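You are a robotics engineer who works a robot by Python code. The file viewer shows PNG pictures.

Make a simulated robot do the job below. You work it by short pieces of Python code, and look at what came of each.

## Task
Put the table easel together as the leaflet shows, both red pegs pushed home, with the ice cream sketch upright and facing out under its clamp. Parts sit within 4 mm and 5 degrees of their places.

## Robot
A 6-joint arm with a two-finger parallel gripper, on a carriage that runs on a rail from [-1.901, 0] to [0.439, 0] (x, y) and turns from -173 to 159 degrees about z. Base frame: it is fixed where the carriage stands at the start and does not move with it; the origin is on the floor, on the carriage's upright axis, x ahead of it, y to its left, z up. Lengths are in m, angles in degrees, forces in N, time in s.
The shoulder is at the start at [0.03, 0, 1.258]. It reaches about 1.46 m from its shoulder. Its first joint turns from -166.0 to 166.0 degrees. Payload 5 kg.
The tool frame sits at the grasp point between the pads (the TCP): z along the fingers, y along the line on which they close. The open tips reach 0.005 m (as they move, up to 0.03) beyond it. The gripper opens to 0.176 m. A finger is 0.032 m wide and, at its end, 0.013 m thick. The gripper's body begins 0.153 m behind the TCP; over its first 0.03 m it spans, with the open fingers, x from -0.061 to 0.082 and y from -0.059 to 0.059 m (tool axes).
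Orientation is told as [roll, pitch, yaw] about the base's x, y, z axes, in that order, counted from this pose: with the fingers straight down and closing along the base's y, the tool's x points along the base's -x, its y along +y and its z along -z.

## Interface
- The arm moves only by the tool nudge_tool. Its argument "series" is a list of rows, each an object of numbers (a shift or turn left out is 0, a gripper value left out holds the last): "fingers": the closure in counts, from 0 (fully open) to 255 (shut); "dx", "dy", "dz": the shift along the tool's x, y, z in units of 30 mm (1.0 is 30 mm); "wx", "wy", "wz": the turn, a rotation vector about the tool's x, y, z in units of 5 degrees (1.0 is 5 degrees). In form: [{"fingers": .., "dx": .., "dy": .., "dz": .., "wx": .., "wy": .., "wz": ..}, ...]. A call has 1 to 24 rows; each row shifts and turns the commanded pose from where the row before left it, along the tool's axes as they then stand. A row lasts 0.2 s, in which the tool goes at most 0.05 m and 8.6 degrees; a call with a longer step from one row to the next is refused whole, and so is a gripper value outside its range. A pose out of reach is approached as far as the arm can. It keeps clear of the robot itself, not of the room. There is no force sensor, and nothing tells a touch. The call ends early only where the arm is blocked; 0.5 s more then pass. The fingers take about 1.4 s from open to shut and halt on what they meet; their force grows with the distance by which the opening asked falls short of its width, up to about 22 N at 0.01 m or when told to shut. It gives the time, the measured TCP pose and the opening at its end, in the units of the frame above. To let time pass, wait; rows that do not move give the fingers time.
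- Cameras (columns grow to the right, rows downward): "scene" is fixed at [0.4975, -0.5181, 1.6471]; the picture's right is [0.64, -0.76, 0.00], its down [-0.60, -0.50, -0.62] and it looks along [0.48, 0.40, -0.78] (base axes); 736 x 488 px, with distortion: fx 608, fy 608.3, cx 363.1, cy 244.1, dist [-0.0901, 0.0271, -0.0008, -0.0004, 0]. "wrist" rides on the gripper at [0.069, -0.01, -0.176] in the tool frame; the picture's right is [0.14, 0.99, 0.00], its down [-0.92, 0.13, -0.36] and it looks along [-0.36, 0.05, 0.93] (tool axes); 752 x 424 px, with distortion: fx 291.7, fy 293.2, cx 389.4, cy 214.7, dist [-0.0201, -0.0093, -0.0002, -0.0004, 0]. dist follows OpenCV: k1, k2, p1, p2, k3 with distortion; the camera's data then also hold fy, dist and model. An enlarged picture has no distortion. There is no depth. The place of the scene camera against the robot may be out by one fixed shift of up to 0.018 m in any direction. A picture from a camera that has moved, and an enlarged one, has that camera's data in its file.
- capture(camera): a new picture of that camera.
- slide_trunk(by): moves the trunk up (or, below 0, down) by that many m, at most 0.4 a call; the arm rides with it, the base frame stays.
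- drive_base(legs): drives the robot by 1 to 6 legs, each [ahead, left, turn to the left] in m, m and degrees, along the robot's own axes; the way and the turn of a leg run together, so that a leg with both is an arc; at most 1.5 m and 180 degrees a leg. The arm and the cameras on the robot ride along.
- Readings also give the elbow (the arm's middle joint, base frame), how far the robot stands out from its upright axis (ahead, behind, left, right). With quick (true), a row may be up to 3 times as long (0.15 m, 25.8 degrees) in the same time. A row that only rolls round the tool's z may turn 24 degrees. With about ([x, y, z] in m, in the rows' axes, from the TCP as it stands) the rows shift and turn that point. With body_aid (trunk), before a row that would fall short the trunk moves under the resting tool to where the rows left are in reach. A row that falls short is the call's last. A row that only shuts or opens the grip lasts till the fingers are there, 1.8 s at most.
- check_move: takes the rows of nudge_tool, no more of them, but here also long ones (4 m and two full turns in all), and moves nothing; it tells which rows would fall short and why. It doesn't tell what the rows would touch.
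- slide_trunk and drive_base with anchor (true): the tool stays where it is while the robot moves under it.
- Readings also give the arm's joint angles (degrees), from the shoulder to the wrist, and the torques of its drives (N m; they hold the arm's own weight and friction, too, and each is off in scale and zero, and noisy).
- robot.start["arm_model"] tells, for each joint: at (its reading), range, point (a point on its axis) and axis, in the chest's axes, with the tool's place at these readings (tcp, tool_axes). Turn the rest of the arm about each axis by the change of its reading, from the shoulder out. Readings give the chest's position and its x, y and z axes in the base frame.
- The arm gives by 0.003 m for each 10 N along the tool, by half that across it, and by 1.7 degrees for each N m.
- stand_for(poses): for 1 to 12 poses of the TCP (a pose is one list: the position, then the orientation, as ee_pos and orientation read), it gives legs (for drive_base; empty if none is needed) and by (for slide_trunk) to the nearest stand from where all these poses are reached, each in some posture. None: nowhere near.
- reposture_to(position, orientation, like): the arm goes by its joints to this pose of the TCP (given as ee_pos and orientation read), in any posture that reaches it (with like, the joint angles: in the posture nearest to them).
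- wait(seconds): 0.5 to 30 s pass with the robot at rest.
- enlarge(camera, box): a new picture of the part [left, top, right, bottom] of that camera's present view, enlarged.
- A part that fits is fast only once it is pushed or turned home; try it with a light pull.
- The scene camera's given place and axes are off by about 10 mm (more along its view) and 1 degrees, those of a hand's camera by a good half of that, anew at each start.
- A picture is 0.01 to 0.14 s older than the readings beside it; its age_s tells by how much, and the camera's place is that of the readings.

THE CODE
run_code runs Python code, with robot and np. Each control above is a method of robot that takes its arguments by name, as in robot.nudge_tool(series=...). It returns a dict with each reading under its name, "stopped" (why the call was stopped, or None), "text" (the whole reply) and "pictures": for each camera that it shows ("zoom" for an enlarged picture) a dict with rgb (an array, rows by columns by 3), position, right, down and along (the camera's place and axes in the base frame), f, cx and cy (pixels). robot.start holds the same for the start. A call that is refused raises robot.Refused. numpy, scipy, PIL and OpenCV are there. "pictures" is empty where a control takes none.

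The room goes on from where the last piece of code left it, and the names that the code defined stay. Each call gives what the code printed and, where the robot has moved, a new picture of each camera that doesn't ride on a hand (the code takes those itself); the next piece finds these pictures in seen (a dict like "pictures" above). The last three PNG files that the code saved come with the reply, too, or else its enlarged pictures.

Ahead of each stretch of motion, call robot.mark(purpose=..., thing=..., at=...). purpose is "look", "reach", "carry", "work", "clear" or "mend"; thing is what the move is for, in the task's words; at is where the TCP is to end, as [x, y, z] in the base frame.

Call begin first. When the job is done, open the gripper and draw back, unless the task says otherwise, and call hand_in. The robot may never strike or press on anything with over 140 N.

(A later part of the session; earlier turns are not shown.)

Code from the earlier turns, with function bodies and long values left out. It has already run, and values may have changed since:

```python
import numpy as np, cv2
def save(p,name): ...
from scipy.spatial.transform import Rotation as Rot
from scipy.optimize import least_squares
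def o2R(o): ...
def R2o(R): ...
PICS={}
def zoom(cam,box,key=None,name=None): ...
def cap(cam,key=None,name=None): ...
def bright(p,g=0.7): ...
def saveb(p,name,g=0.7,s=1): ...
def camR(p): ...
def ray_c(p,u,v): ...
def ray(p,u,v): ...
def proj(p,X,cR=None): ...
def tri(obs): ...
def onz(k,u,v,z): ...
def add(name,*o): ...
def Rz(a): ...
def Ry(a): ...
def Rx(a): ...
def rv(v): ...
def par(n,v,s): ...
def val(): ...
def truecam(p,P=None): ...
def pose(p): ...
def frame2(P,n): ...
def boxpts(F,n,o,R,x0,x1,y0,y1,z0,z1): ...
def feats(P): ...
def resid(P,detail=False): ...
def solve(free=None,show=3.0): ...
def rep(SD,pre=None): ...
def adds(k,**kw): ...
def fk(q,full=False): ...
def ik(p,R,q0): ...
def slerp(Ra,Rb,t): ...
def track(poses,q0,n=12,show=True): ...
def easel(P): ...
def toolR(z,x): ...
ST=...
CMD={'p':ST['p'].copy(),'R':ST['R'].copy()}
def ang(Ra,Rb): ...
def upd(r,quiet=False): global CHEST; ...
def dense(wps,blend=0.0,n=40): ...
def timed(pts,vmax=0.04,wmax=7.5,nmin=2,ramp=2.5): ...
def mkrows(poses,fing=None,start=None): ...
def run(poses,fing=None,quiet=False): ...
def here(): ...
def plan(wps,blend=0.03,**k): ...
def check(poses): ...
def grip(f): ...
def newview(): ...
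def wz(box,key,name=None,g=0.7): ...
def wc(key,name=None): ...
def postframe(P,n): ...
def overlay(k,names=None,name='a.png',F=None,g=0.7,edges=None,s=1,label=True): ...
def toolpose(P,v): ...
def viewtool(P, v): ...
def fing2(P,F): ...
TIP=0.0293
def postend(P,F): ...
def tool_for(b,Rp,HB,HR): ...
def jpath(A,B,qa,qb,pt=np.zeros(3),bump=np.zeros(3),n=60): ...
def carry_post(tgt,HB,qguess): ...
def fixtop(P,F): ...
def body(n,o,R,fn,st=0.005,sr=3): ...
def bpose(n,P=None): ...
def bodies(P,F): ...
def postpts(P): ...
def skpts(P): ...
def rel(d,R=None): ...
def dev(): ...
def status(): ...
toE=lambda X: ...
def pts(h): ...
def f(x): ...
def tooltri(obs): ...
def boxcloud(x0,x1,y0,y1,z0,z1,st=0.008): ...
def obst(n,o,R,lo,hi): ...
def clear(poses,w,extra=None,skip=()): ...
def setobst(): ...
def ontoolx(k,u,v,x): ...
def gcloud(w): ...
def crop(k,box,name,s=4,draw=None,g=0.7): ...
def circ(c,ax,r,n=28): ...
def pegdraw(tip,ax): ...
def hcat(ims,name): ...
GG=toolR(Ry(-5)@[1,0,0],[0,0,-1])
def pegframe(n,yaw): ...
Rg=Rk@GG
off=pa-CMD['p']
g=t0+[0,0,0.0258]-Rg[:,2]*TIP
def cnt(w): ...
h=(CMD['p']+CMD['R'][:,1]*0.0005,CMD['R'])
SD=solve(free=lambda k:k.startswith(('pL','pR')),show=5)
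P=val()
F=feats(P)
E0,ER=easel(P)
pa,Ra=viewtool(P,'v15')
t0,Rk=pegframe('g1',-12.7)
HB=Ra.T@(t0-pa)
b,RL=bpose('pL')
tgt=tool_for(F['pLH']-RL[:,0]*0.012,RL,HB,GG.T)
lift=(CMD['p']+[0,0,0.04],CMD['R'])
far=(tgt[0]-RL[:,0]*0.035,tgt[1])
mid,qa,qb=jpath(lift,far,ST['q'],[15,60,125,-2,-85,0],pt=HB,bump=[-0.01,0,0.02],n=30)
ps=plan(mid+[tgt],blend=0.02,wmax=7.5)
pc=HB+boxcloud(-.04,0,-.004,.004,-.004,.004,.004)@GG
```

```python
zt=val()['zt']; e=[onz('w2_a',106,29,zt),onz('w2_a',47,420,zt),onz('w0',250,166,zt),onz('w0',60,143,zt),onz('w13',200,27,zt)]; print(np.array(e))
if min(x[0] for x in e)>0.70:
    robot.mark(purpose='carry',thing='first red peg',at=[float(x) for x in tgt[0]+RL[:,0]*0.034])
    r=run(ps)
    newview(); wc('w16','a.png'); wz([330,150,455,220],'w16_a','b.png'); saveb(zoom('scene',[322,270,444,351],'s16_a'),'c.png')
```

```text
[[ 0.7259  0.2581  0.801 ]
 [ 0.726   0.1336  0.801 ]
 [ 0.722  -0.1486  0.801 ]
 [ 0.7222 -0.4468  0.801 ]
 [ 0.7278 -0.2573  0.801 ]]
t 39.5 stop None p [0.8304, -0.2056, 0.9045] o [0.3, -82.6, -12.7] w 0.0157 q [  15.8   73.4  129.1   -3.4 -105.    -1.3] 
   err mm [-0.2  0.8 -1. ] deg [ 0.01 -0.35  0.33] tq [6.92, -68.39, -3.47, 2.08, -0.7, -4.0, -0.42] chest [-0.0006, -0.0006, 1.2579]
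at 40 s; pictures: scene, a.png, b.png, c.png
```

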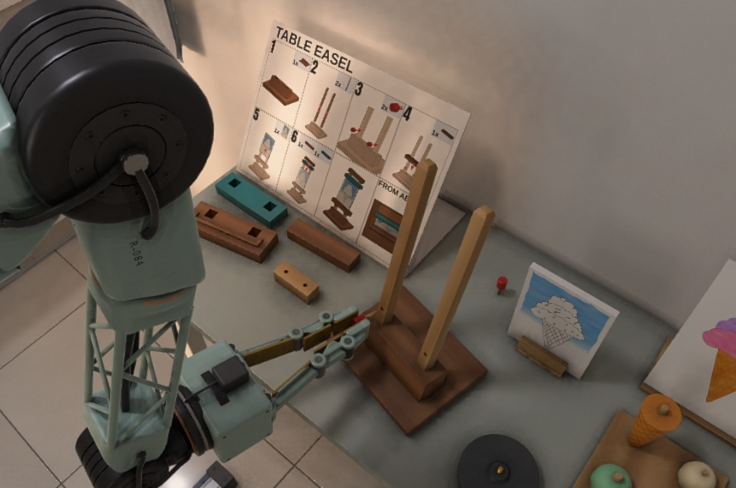

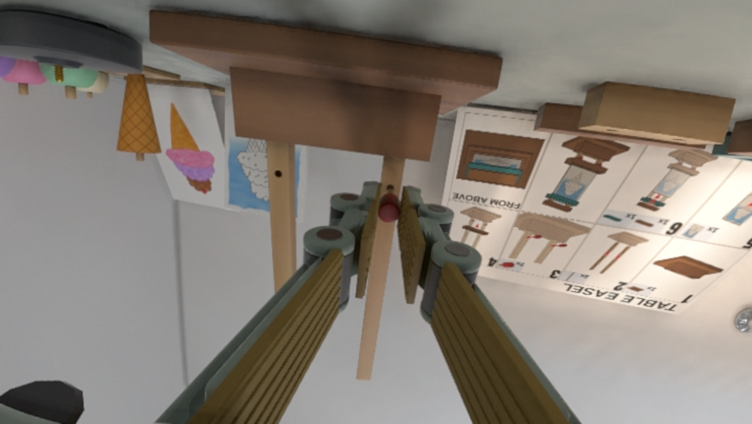

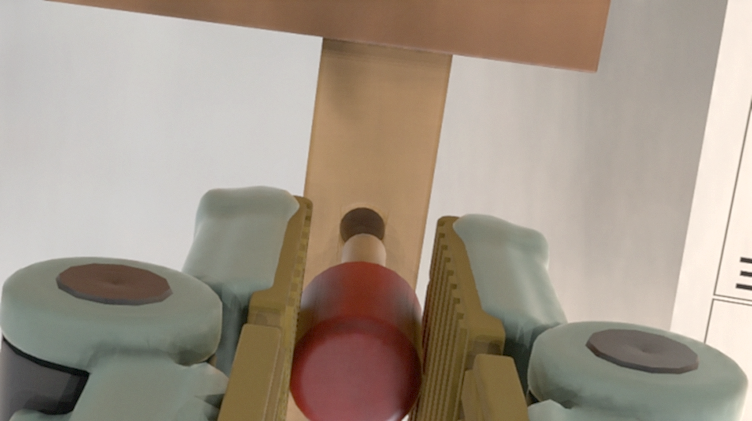

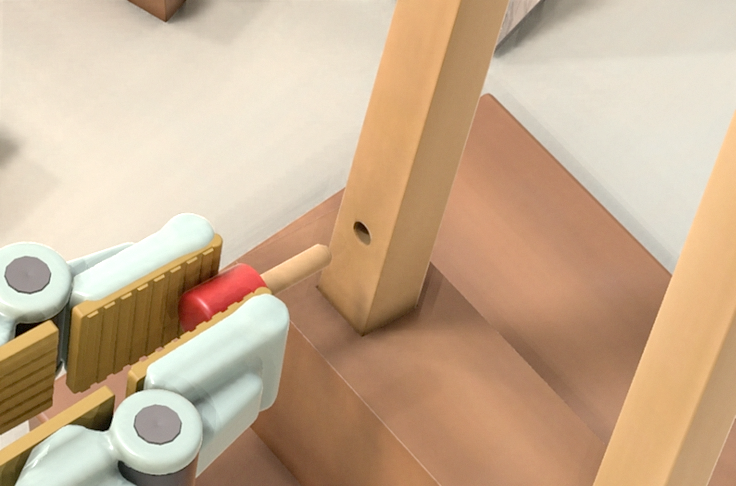

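```python
P=val(); F=feats(P); pa,Ra=viewtool(P,'v16'); tip=pa+Ra@HB; ax=-(Ra@GG.T)[:,0]
print('tip rel hole',RL.T@(tip-F['pLH'])*1000, 'axis',RL.T@ax)
wz([330,165,455,235],'w16_b')
def show2(kw,bw,ks,bs,tip,ax,H,Rh,name='a.png',sw=4,ss=5,dots=True):
    dr=pegdraw(tip,ax)+[(circ(H,Rh[:,0],0.0033,16),(255,0,255))] if dots else []
    hcat([crop(kw,bw,None,sw,dr),crop(ks,bs,None,ss,dr)],name)
show2('w16_b',[280,105,440,345],'s16_a',[170,205,385,345],tip,ax,F['pLH'],RL,'a.png',4,4)
```

```text
tip rel hole [-12.6538   0.4991  -2.1437] axis [-1.     -0.0046 -0.0028]
at 40 s; pictures: a.png
```

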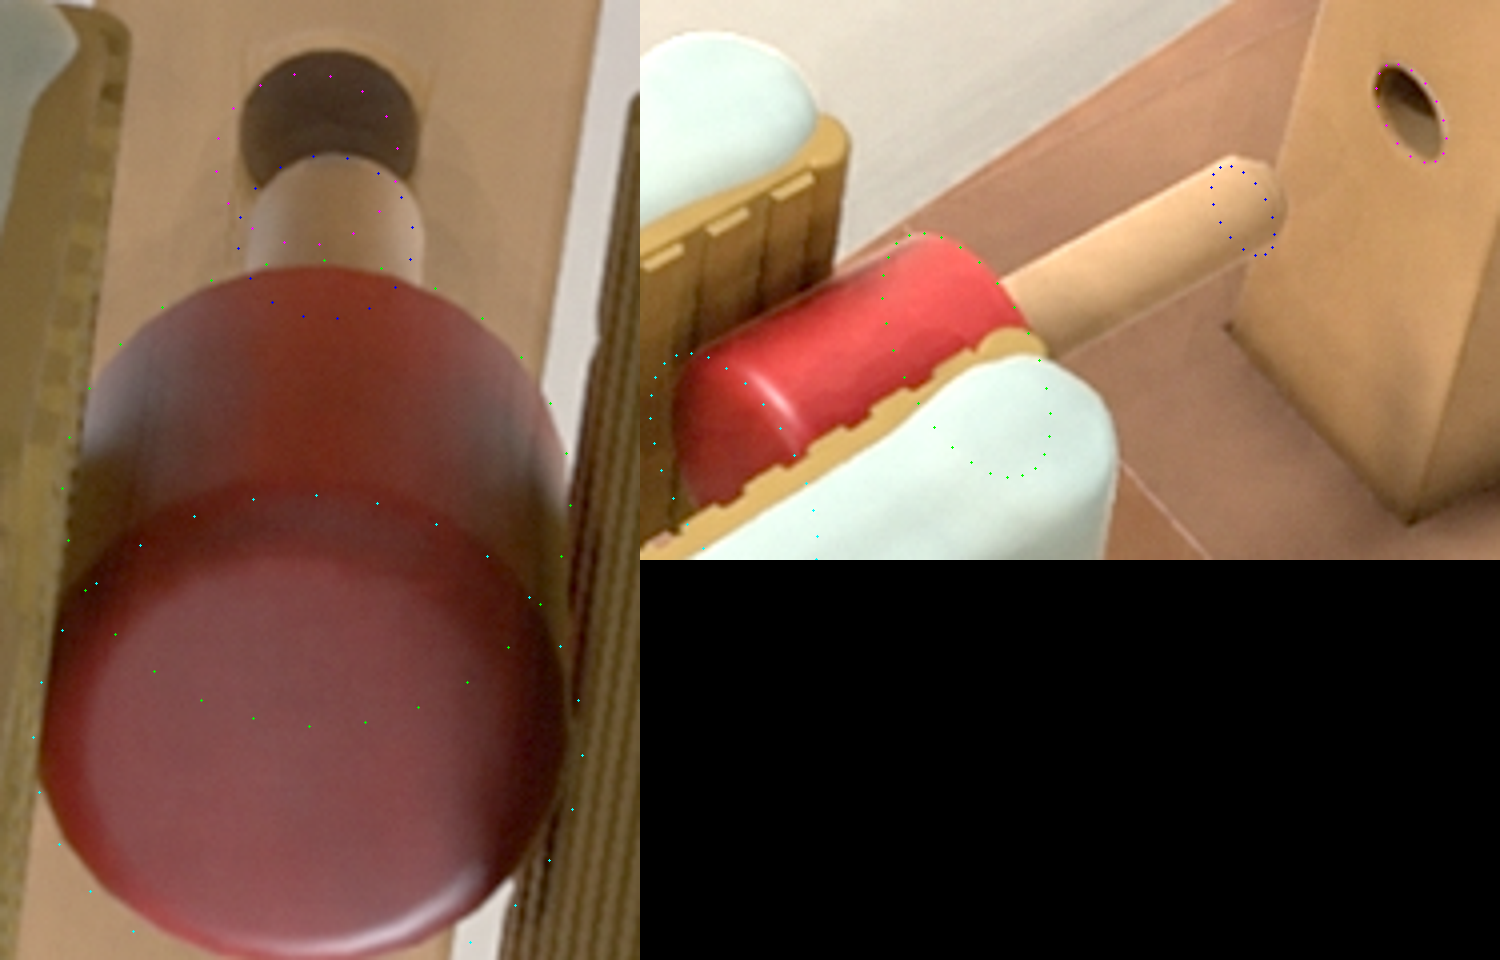

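```python
from scipy.spatial import ConvexHull
def uncrop(pts,org,s,xo=0): return (np.array(pts,float)-[xo,0]+0.5)/s-0.5+org
def hulld(q,uv):
    eq=ConvexHull(q).equations; return (uv@eq[:,:2].T+eq[:,2]).max(1)
def pegshapes(tip,ax):
    pin=np.vstack([circ(tip,ax,0.002,48),circ(tip+ax*0.001,ax,0.003,48),circ(tip+ax*0.022,ax,0.003,48)])
    kn=np.vstack([circ(tip+ax*a,ax,r,64) for a,r in((.022,.007),(.0223,.0077),(.023,.008),(.0385,.008),(.0396,.0075),(.04,.0065))])
    return pin,kn
def pegfit(data,tip0,ax0,H,Rh,sp=0.003,sa=3):
    # data: {pic:{'pin':uv,'knob':uv,'hole':uv}}; each picture gets its own small image shift, fixed by the hole
    ks=list(data)
    def f(x):
        tip=tip0+Rh@x[:3]/1000; ax=Rh@rv([0,x[3],x[4]])@Rh.T@ax0; pin,kn=pegshapes(tip,ax); r=[x[:3]/1000/sp,x[3:5]/sa]
        for i,k in enumerate(ks):
            sh=x[5+2*i:7+2*i]; p=PICS[k]; r.append(sh/(8 if p['cam']=='wrist' else 1.0))
            for nm,X in(('pin',pin),('knob',kn),('hole',circ(H,Rh[:,0],0.0033,64))):
                if nm in data[k]: r.append(hulld(proj(p,X)+sh,data[k][nm])/0.7)
        return np.concatenate(r)
    s=least_squares(f,np.zeros(5+2*len(ks)),diff_step=None,x_scale=1.0); x=s.x; sd=np.sqrt(np.diag(np.linalg.inv(s.jac.T@s.jac)))
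    tip=tip0+Rh@x[:3]/1000; ax=Rh@rv([0,x[3],x[4]])@Rh.T@ax0
    print('tip rel hole',(Rh.T@(tip-H)*1000).round(2),'±',sd[:3].round(2),'dir',np.degrees(-Rh.T@ax)[1:].round(2),'±',sd[3:5].round(2),'shifts',x[5:].round(1),'rms',np.std(s.fun).round(2))
    return tip,ax
W=lambda p:uncrop(p,[280,105],4); S=lambda p:uncrop(p,[170,205],4,640)
data={'w16_b':{'pin':W([(336,153),(290,166),(258,200),(246,245),(380,167),(410,195),(425,240)]),'knob':W([(320,266),(230,281),(150,327),(100,375),(420,285),(490,330),(540,385),(42,770),(60,845),(135,915),(300,958),(420,935),(510,875),(560,780)]),'hole':W([(329,50),(265,75),(239,130),(250,185),(395,78),(419,130),(412,180)])},
's16_a':{'pin':S([(1005,277),(1100,224),(1220,159),(1250,159),(1275,178),(1287,210),(1280,235),(1060,357),(1160,302),(1250,255)]),'knob':S([(740,325),(830,275),(910,236),(945,237),(985,265),(1015,305),(700,350),(678,385),(672,420),(680,470)]),'hole':S([(1390,65),(1374,90),(1385,130),(1425,162),(1446,135),(1432,92)])}}
tip,ax=pegfit(data,tip,ax,F['pLH'],RL)
show2('w16_b',[280,105,440,345],'s16_a',[170,205,385,345],tip,ax,F['pLH'],RL,'a.png',3,4)
```

```text
tip rel hole [-12.04   0.25  -1.36] ± [0.1  0.06 0.08] dir [ 1.08 -0.13] ± [0.12 0.1 ] shifts [ 5.4 -5.8 -0.4 -0.5] rms 1.48
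at 40 s; pictures: a.png
```

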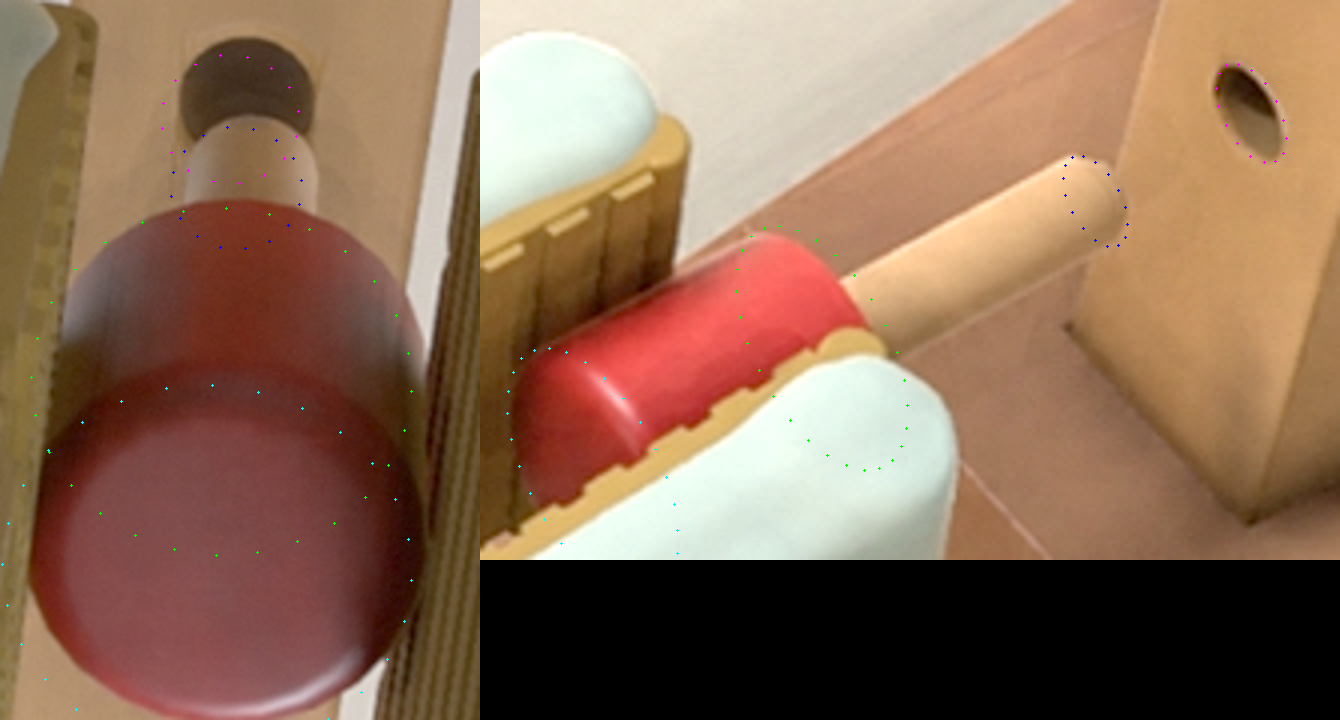

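```python
def about(pt,w,d):
    Q=rv(w); return (pt+Q@(CMD['p']-pt)+d,Q@CMD['R'])
robot.mark(purpose='work',thing='first red peg',at=[float(x) for x in CMD['p']+RL[:,0]*0.034])
t1=about(tip,RL@[0,0,-0.9],RL@np.array([10.3,-0.25,1.36])/1000)
r=run(plan([t1],blend=0,vmax=0.005)); status()
newview(); wz([330,165,455,235],'w17_b'); zoom('scene',[322,270,444,351],'s17_a')
show2('w17_b',[280,105,440,345],'s17_a',[210,185,425,325],tip,ax,F['pLH'],RL,'a.png',4,4,dots=False)
```

```text
t 40.9 stop None p [0.8405, -0.2089, 0.9047] o [-2.8, -82.1, -10.5] w 0.0157 q [  15.    73.   128.1   -1.6 -103.2   -1. ] 
   err mm [-0.3 -0.8  0.1] deg [-0.1   0.18  0.33] tq [7.21, -71.1, -3.47, 0.08, -0.97, -3.56, -0.39] chest [-0.0006, -0.0006, 1.2578]
  cam-tool in easel [-64.4671  49.1116  28.3532]  dev [ 0.8521  0.4648 -0.5467] rot [-0.12  0.15  0.12]
at 41 s; pictures: scene, a.png
```

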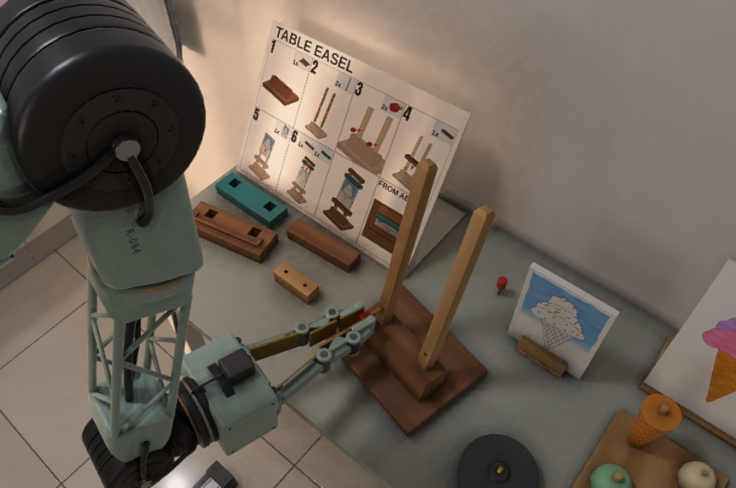

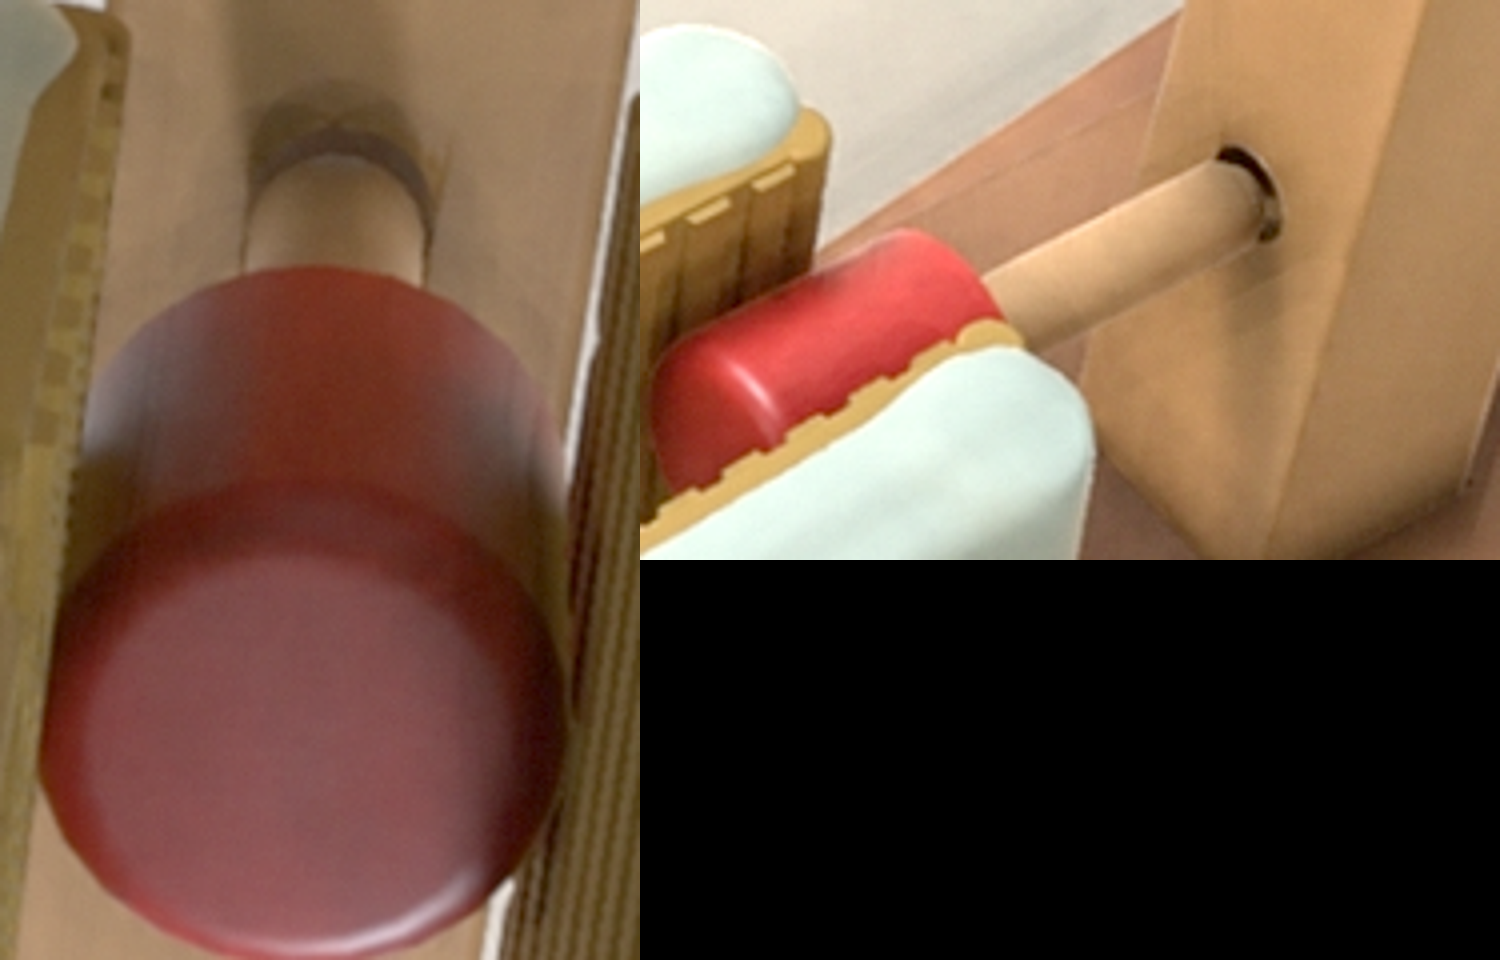

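```python
r=run(plan([rel([18,0,0],RL)],blend=0,vmax=0.005)); status()
newview(); wz([330,165,455,235],'w18_b'); zoom('scene',[322,270,444,351],'s18_a')
show2('w18_b',[280,105,440,345],'s18_a',[230,175,445,315],tip,ax,F['pLH'],RL,'a.png',3,4,dots=False)
def shift(ka,kb,box):
    x0,y0,x1,y1=box; g=lambda k:cv2.GaussianBlur(cv2.cvtColor(bright(PICS[k]),cv2.COLOR_RGB2GRAY).astype('float32'),(0,0),1)
    A=g(ka)[y0:y1,x0:x1]; B=g(kb); m=cv2.matchTemplate(B,A,cv2.TM_CCOEFF_NORMED); y,x=np.unravel_index(m.argmax(),m.shape)
    sub=lambda a,b,c:0.5*(a-c)/(a-2*b+c)
    return np.array([x+sub(*m[y,x-1:x+2])-x0,y+sub(*m[y-1:y+2,x])-y0]).round(2),round(float(m.max()),3)
print('base corner shift px',shift('s16_a','s18_a',[470,70,540,140]))
```

```text
t 42.6 stop None p [0.8569, -0.2121, 0.8996] o [-2.7, -82.1, -10.9] w 0.0157 q [  14.8   73.   126.    -1.  -101.1   -0.7] 
   err mm [-1.  -0.1 -1. ] deg [-0.09  0.18  0.03] tq [9.56, -72.04, -2.4, -1.32, -0.22, -3.88, -0.33] chest [-0.0006, -0.0007, 1.2578]
  cam-tool in easel [-48.5432  48.9695  27.3901]  dev [-1.2222  0.3474 -1.2646] rot [-0.01  0.07 -0.14]
base corner shift px (array([3.34, 2.79]), 0.992)
at 43 s; pictures: scene, a.png
```

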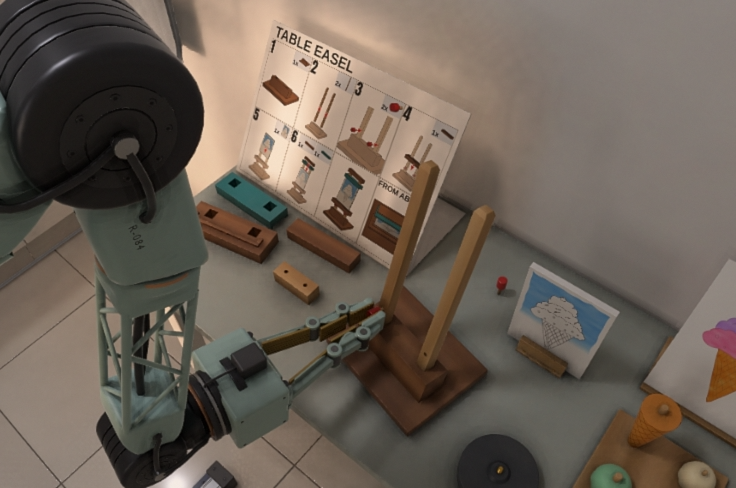

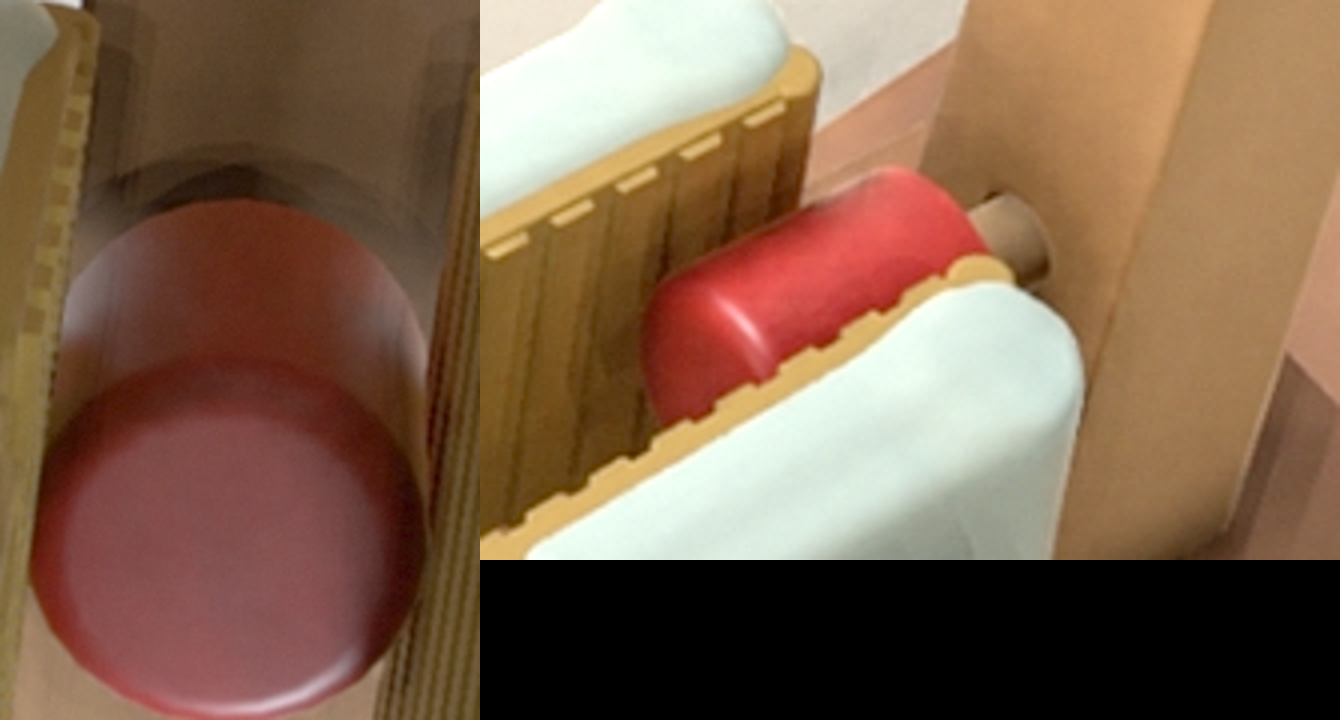

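```python
zoom('scene',[370,340,492,421],'s18_b'); zoom('scene',[395,150,517,231],'s18_c')
print('C corner',shift('s_base2','s18_b',[660,150,725,225]),'block D',shift('s_base2','s18_b',[270,335,330,395]))
print('post tops',shift('s13_c','s18_c',[170,45,250,110]),shift('s13_c','s18_c',[500,315,600,400]))
print('hole',shift('s16_a','s18_a',[345,300,400,345]))
saveb(PICS['s18_a'],'a.png'); wc('w18','b.png')
P=val();F=feats(P); print(proj(PICS['s16_a'],[F['baB'],F['baB']+[.001,0,0],F['baB']+[0,.001,0]]))
```

```text
C corner (array([-0.95, -0.66]), 0.949) block D (array([-0.07,  0.54]), 0.996)
post tops (array([13.61, 10.24]), 0.919) (array([0.27, 0.34]), 0.997)
hole (array([-189.43,   96.58]), 0.796)
[[488.202   92.3514]
 [490.3764  90.0653]
 [485.3438  90.4912]]
at 43 s; pictures: a.png, b.png
```

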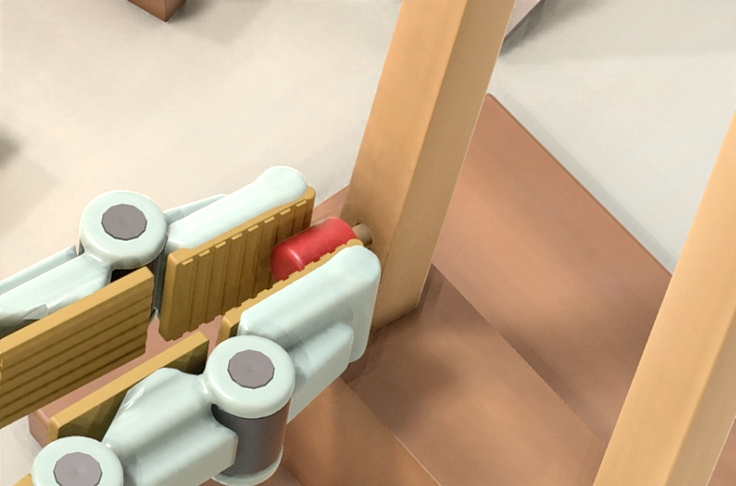

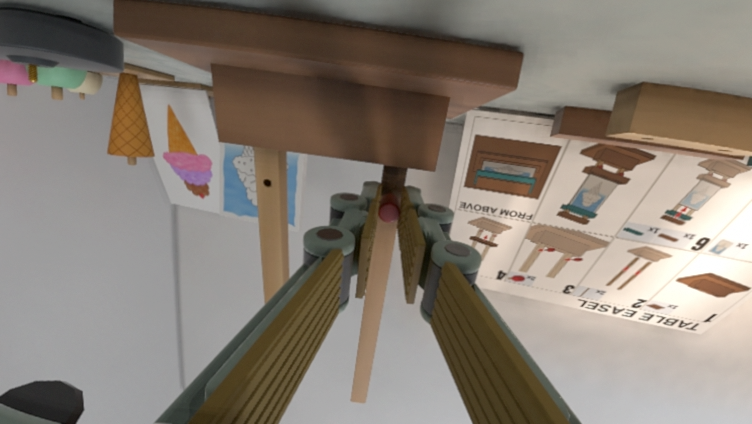

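```python
r=run(plan([rel([7.5,0.5,0.2],RL)],blend=0,vmax=0.003)); status()
newview(); wz([330,165,455,235],'w19_b'); zoom('scene',[322,270,444,351],'s19_a'); zoom('scene',[370,340,492,421],'s19_b'); zoom('scene',[395,150,517,231],'s19_c')
show2('w19_b',[280,105,440,345],'s19_a',[230,175,445,315],tip,ax,F['pLH'],RL,'a.png',3,4,dots=False)
def basemove(i):
    print('B corner',shift('s16_a','s%d_a'%i,[487,80,540,140]),'C corner',shift('s_base2','s%d_b'%i,[660,150,725,225]),'block D',shift('s_base2','s%d_b'%i,[270,335,330,395]),'tops',shift('s13_c','s%d_c'%i,[170,45,250,110]),shift('s13_c','s%d_c'%i,[500,315,600,400]))
basemove(19); saveb(PICS['s19_a'],'b.png')
```

```text
t 43.8 stop None p [0.8636, -0.2139, 0.8994] o [-2.7, -82.1, -11.0] w 0.0157 q [  14.7   73.   125.1   -0.8 -100.2   -0.6] 
   err mm [-1.6 -0.8  0.2] deg [-0.09  0.18 -0.07] tq [8.51, -72.23, -2.2, -2.09, -1.06, -3.56, -0.5] chest [-0.0008, -0.0007, 1.2578]
  cam-tool in easel [-39.7101  48.271   26.679 ]  dev [ 0.1082 -0.841  -2.0733] rot [ 0.01  0.18 -0.21]
B corner (array([1.13, 0.95]), 0.998) C corner (array([-0.99, -0.67]), 0.951) block D (array([0.14, 0.42]), 0.998) tops (array([13.33,  7.72]), 0.919) (array([0.33, 0.36]), 0.997)
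at 44 s; pictures: scene, a.png, b.png
```

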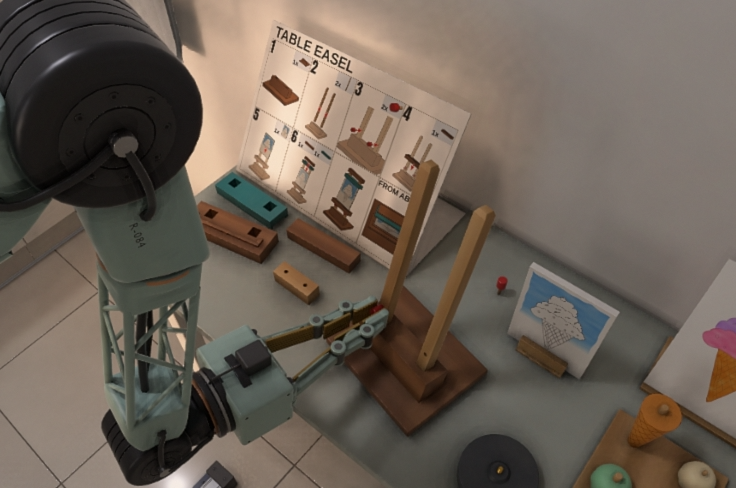

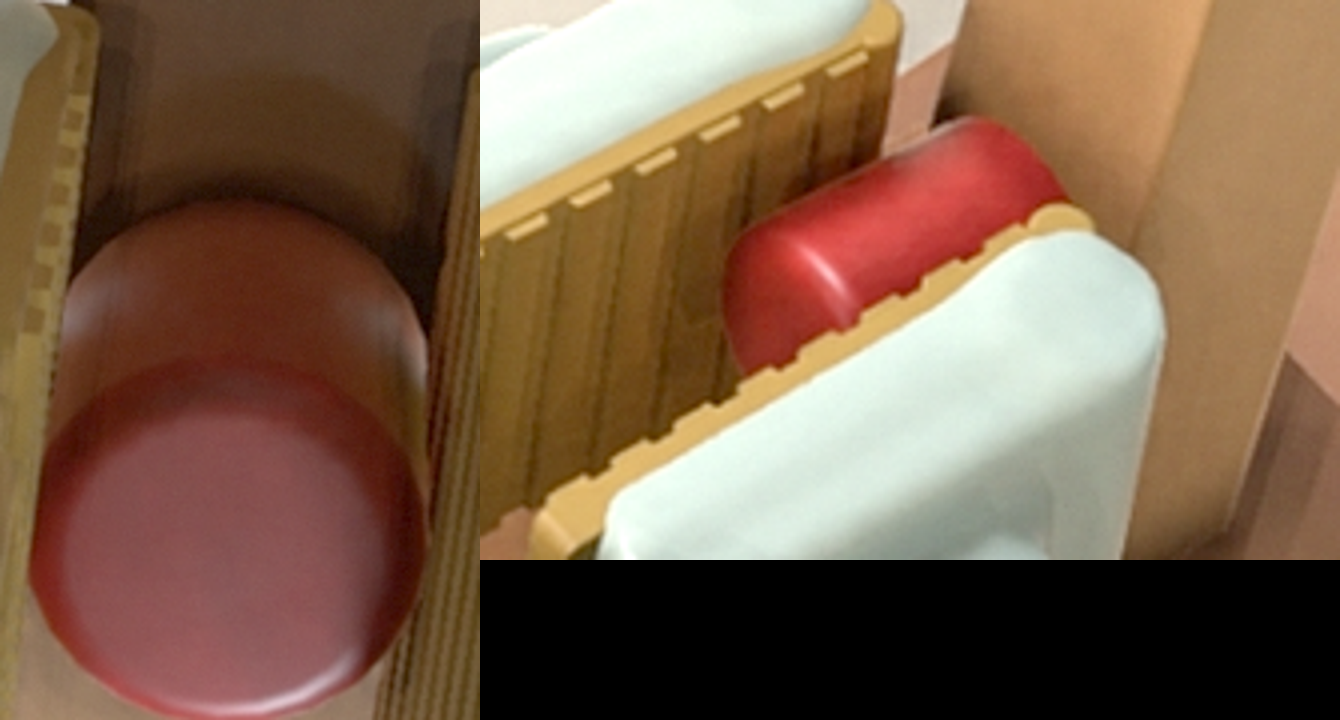

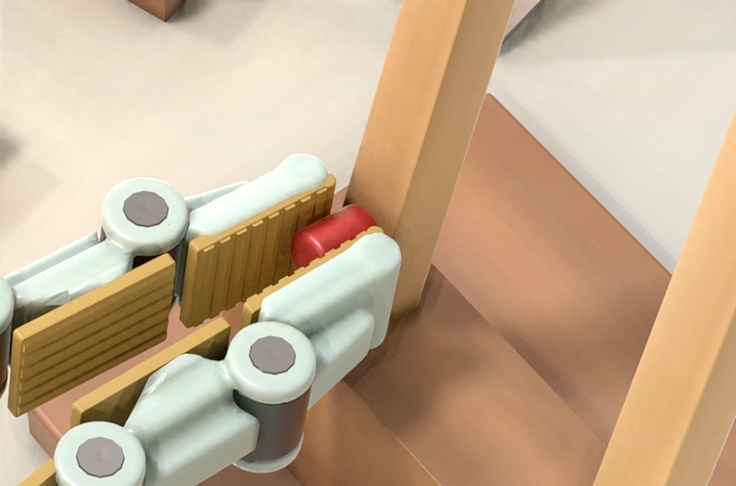

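```python
r=run(plan([rel([2.2,0.2,0.2],RL)],blend=0,vmax=0.002)); status()
newview(); wz([330,165,455,235],'w20_b'); zoom('scene',[322,270,444,351],'s20_a'); zoom('scene',[370,340,492,421],'s20_b'); zoom('scene',[395,150,517,231],'s20_c')
show2('w20_b',[280,105,440,345],'s20_a',[230,175,445,315],tip,ax,F['pLH'],RL,'a.png',3,4,dots=False); basemove(20)
print('knob',shift('s19_a','s20_a',[295,215,345,240]),'finger',shift('s19_a','s20_a',[240,325,310,385]),'post',shift('s19_a','s20_a',[365,60,480,110]))
```

```text
t 44.8 stop None p [0.8656, -0.2139, 0.899] o [-2.7, -82.0, -11.0] w 0.0157 q [ 14.6  72.8 125.   -0.8 -99.8  -0.6] 
   err mm [-1.8 -0.5  0.1] deg [-0.07  0.27 -0.07] tq [9.82, -71.59, -3.92, -2.95, -0.7, -4.36, -0.42] chest [-0.0007, -0.0007, 1.2578]
  cam-tool in easel [-38.7813  48.3324  28.6006]  dev [-1.1659 -0.9767 -0.3216] rot [-0.04  0.27 -0.2 ]
B corner (array([ 8.32, -4.27]), 0.998) C corner (array([ 0.36, -0.04]), 0.946) block D (array([-1.9, -4.1]), 0.997) tops (array([22.85,  3.91]), 0.91) (array([ 3.91, -0.73]), 0.997)
knob (array([ 5.76, -8.2 ]), 0.992) finger (array([ 6.41, -8.54]), 0.991) post (array([ 5.08, -4.75]), 0.999)
at 45 s; pictures: scene, a.png
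```

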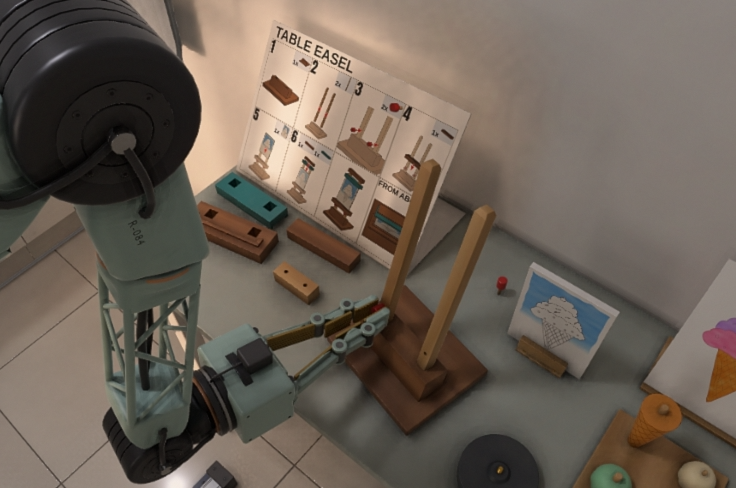

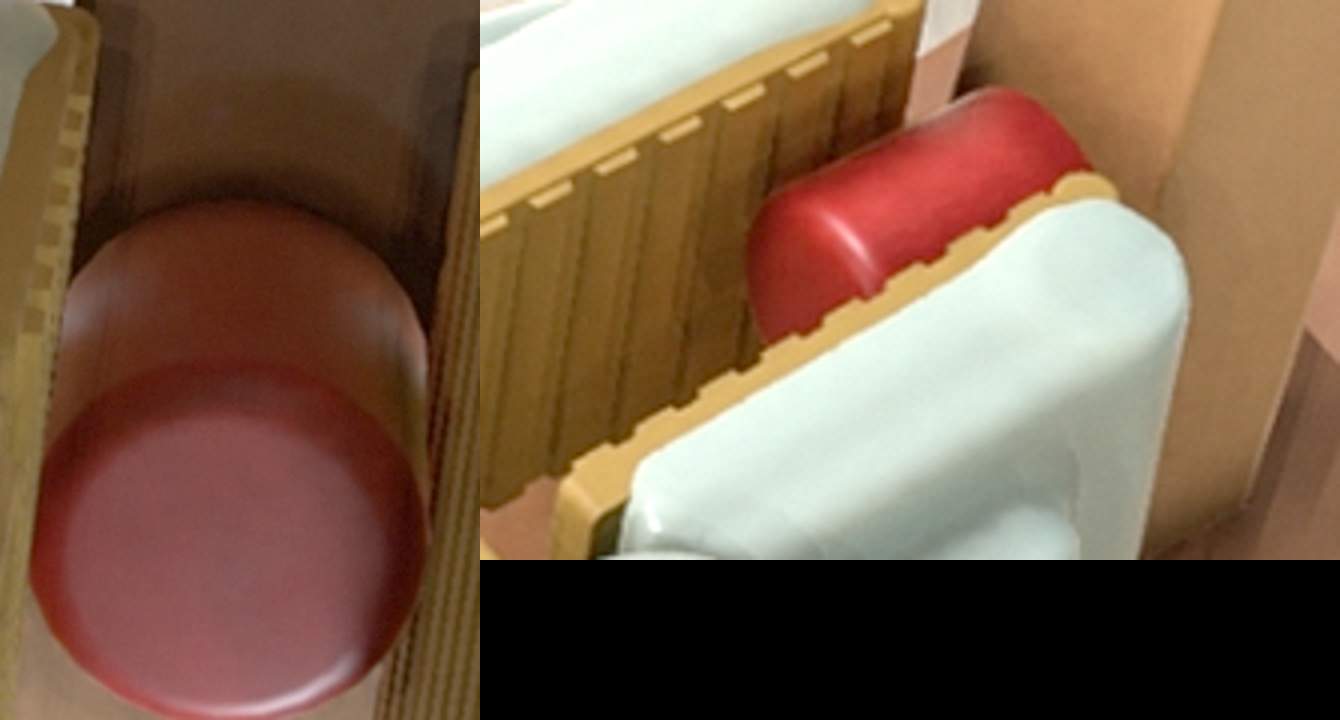

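```python
r=run(plan([rel([-3.5,0,0],RL)],blend=0,vmax=0.002)); status()
newview(); wz([330,165,455,235],'w21_b'); zoom('scene',[322,270,444,351],'s21_a'); zoom('scene',[370,340,492,421],'s21_b'); zoom('scene',[395,150,517,231],'s21_c')
show2('w21_b',[280,105,440,345],'s21_a',[230,175,445,315],tip,ax,F['pLH'],RL,'a.png',3,4,dots=False); basemove(21)
print('knob',shift('s19_a','s21_a',[295,215,345,240]),'finger',shift('s19_a','s21_a',[240,325,310,385]),'post',shift('s19_a','s21_a',[365,60,480,110]))
```

```text
t 46.2 stop None p [0.8627, -0.2129, 0.8994] o [-2.6, -82.2, -11.2] w 0.0157 q [  14.7   72.9  125.3   -0.9 -100.3   -0.7] 
   err mm [-1.4 -0.3 -0.2] deg [-0.09  0.07 -0.17] tq [9.3, -71.05, -2.41, 0.46, -0.53, -3.91, -0.58] chest [-0.0006, -0.0007, 1.2578]
  cam-tool in easel [-42.9562  48.4721  28.2553]  dev [-1.841  -0.8418 -0.7146] rot [-0.03  0.08 -0.16]
B corner (array([ 8.32, -4.29]), 0.998) C corner (array([ 0.37, -0.01]), 0.945) block D (array([-1.83, -4.04]), 0.997) tops (array([19.83,  6.92]), 0.913) (array([ 3.68, -0.86]), 0.997)
knob (array([-2.26, -1.16]), 0.994) finger (array([-2.15, -0.71]), 0.997) post (array([ 4.87, -6.37]), 0.999)
at 46 s; pictures: scene, a.png
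```

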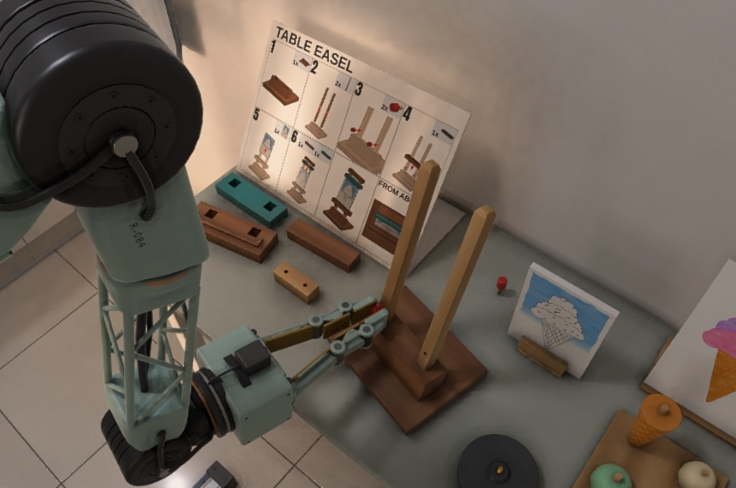

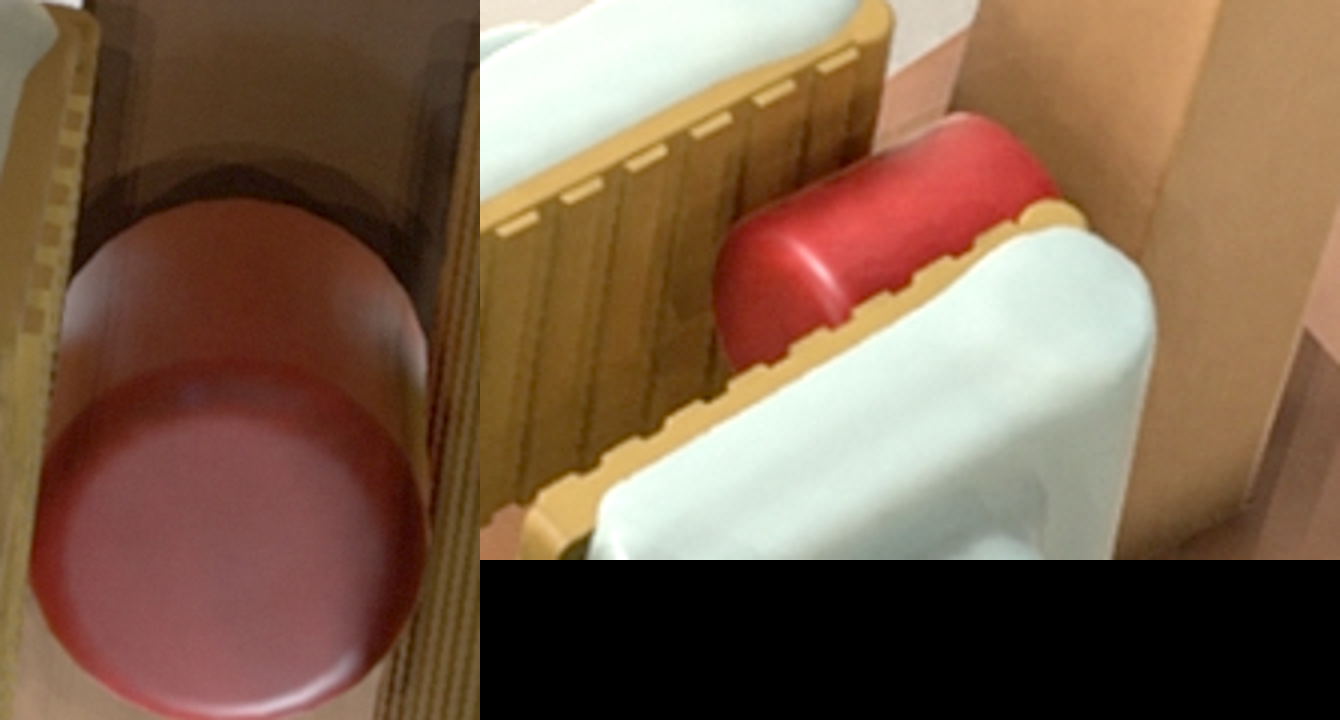

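```python
def edgefit(k,p0,p1,hw=6,n=25,sign=0,dbg=False):
    img=cv2.GaussianBlur(np.asarray(PICS[k]['rgb']).astype('float32'),(0,0),0.8)
    from scipy.ndimage import map_coordinates
    p0=np.array(p0,float);p1=np.array(p1,float);t=(p1-p0)/np.linalg.norm(p1-p0);nn=np.array([-t[1],t[0]]);s=np.arange(-hw,hw+.01,0.25);out=[]
    for a in np.linspace(0,1,n):
        c=p0+(p1-p0)*a; pr=0
        for dt in(-2,-1,0,1,2):
            q=c+t*dt+np.outer(s,nn); pr=pr+np.stack([map_coordinates(img[...,j],[q[:,1],q[:,0]],order=1,mode='nearest') for j in range(3)],1)/5
        g=np.linalg.norm(pr[4:]-pr[:-4],axis=1); i=g.argmax(); w=np.clip(g-0.6*g[i],0,None)*(abs(np.arange(len(g))-i)<8); out.append(c+nn*(s[2:-2]@w/w.sum()))
    return np.array(out)
P=val();F=feats(P)
J=np.array([proj(PICS['s16_a'],F['pLH']+RL[:,i]*0.001)[0]-proj(PICS['s16_a'],F['pLH'])[0] for i in range(3)]).T; print('px per mm',J)
def postlines(k,dx=0):
    o=[]
    for a,b in(((372+dx,108),(357+dx,165)),((441+dx,62),(415+dx,160)),((485+dx,70),(447+dx,205))):
        e=edgefit(k,a,b,hw=8); c=np.polyfit(e[:,1],e[:,0],1); o.append((np.polyval(c,140),np.std(e[:,0]-np.polyval(c,e[:,1]))))
    return np.array(o).round(2).T
for i,dx in((16,0),(17,0),(18,2),(19,3),(20,7),(21,7)):
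    print(i,postlines('s%d_a'%i,dx).ravel(),'knob',shift('s16_a','s%d_a'%i,[186,272,235,298]),'finger',shift('s16_a','s%d_a'%i,[125,395,195,455]))
```

```text
px per mm [[ 3.0733 -2.5388  0.7437]
 [-1.5774 -2.6971 -2.621 ]]
16 [358.09 418.73 465.92   0.07   0.03   0.71] knob (array([0.  , 0.01]), 1.0) finger (array([0., 0.]), 1.0)
17 [358.07 418.7  465.86   0.06   0.03   0.71] knob (array([ 34.87, -21.94]), 0.993) finger (array([ 33.69, -26.38]), 0.989)
18 [361.5  423.12 469.78   0.05   0.05   0.78] knob (array([ 92.4 , -48.03]), 0.988) finger (array([ 93.17, -55.29]), 0.972)
19 [361.35 422.85 469.54   0.05   0.04   0.74] knob (array([112.77, -60.78]), 0.982) finger (array([114.49, -69.25]), 0.958)
20 [364.79 425.86 473.04   0.05   0.05   0.71] knob (array([118.37, -68.53]), 0.98) finger (array([120.96, -77.84]), 0.955)
21 [364.49 425.45 472.68   0.09   0.04   0.73] knob (array([110.52, -61.93]), 0.987) finger (array([112.36, -69.98]), 0.962)
at 46 s; pictures: none, as the robot has not moved
```

```python
r=run(plan([rel([3.6,0,0],RL)],blend=0,vmax=0.002)); status()
newview(); wz([330,165,455,235],'w22_b'); zoom('scene',[322,270,444,351],'s22_a'); zoom('scene',[370,340,492,421],'s22_b'); zoom('scene',[395,150,517,231],'s22_c')
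show2('w22_b',[280,105,440,345],'s22_a',[230,175,445,315],tip,ax,F['pLH'],RL,'a.png',3,4,dots=False); basemove(22)
for i in(20,22):
    pl=postlines('s%d_a'%i,7)[0]; kn=shift('s16_a','s%d_a'%i,[186,272,235,298])[0]; print(i,pl,kn,'rel',kn[0]+0.284*kn[1]-(pl[:2].mean()-388.41))
# plan to the second peg
t0,Rk=pegframe('g2',-12.7); Rg=Rk@toolR(Ry(-5)@[1,0,0],[0,0,-1]); g=t0+[0,0,0.0258]-Rg[:,2]*TIP; print(g); clear([(g,Rg)],0.032,skip=('g1',)); q,e=ik(g,Rg,[17,60,70,0,45,0]); print(q,fk(q,True)[2])
```

```text
t 47.3 stop None p [0.866, -0.2139, 0.8984] o [-2.6, -82.2, -11.2] w 0.0157 q [  14.7   72.9  124.9   -1.  -100.    -0.7] 
   err mm [-1.5 -0.5 -0.4] deg [-0.09  0.07 -0.17] tq [8.47, -72.73, -2.48, -2.14, -0.32, -3.77, -0.3] chest [-0.0008, -0.0007, 1.2578]
  cam-tool in easel [-38.9314  48.4965  27.9827]  dev [-1.4159 -0.8124 -0.9381] rot [-0.04  0.2  -0.16]
B corner (array([ 8.36, -4.29]), 0.998) C corner (array([0.38, 0.01]), 0.945) block D (array([-1.84, -4.06]), 0.997) tops (array([22.7 ,  6.39]), 0.912) (array([ 3.62, -0.91]), 0.997)
20 [364.79 425.86 473.04] [118.37 -68.53] rel 91.99247999999999
22 [365.11 426.22 473.36] [119.12 -65.56] rel 93.24596000000001
[ 1.0876 -0.318   0.856 ]
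{'table': (24, 0, (16, 16, 30)), 'g2': (6, 0, (-5, 16, 30)), 'sk': (4, 0, (19, -65, -126)), 'postR': (32, 0, (100, -40, -220)), 'postL': (38, 0, (82, 46, -260))}
[16.7881 75.9014 42.5645  0.4276 56.5532 -4.3082] [array([ 0.0292, -0.0007,  1.0798]), array([ 0.0292, -0.0007,  1.2578]), array([ 0.6429, -0.1859,  1.3724]), array([ 0.7901, -0.2303,  1.3401]), array([ 1.0594, -0.3116,  1.1877]), array([ 1.0653, -0.3129,  1.118 ])]
at 47 s; pictures: scene, a.png
```

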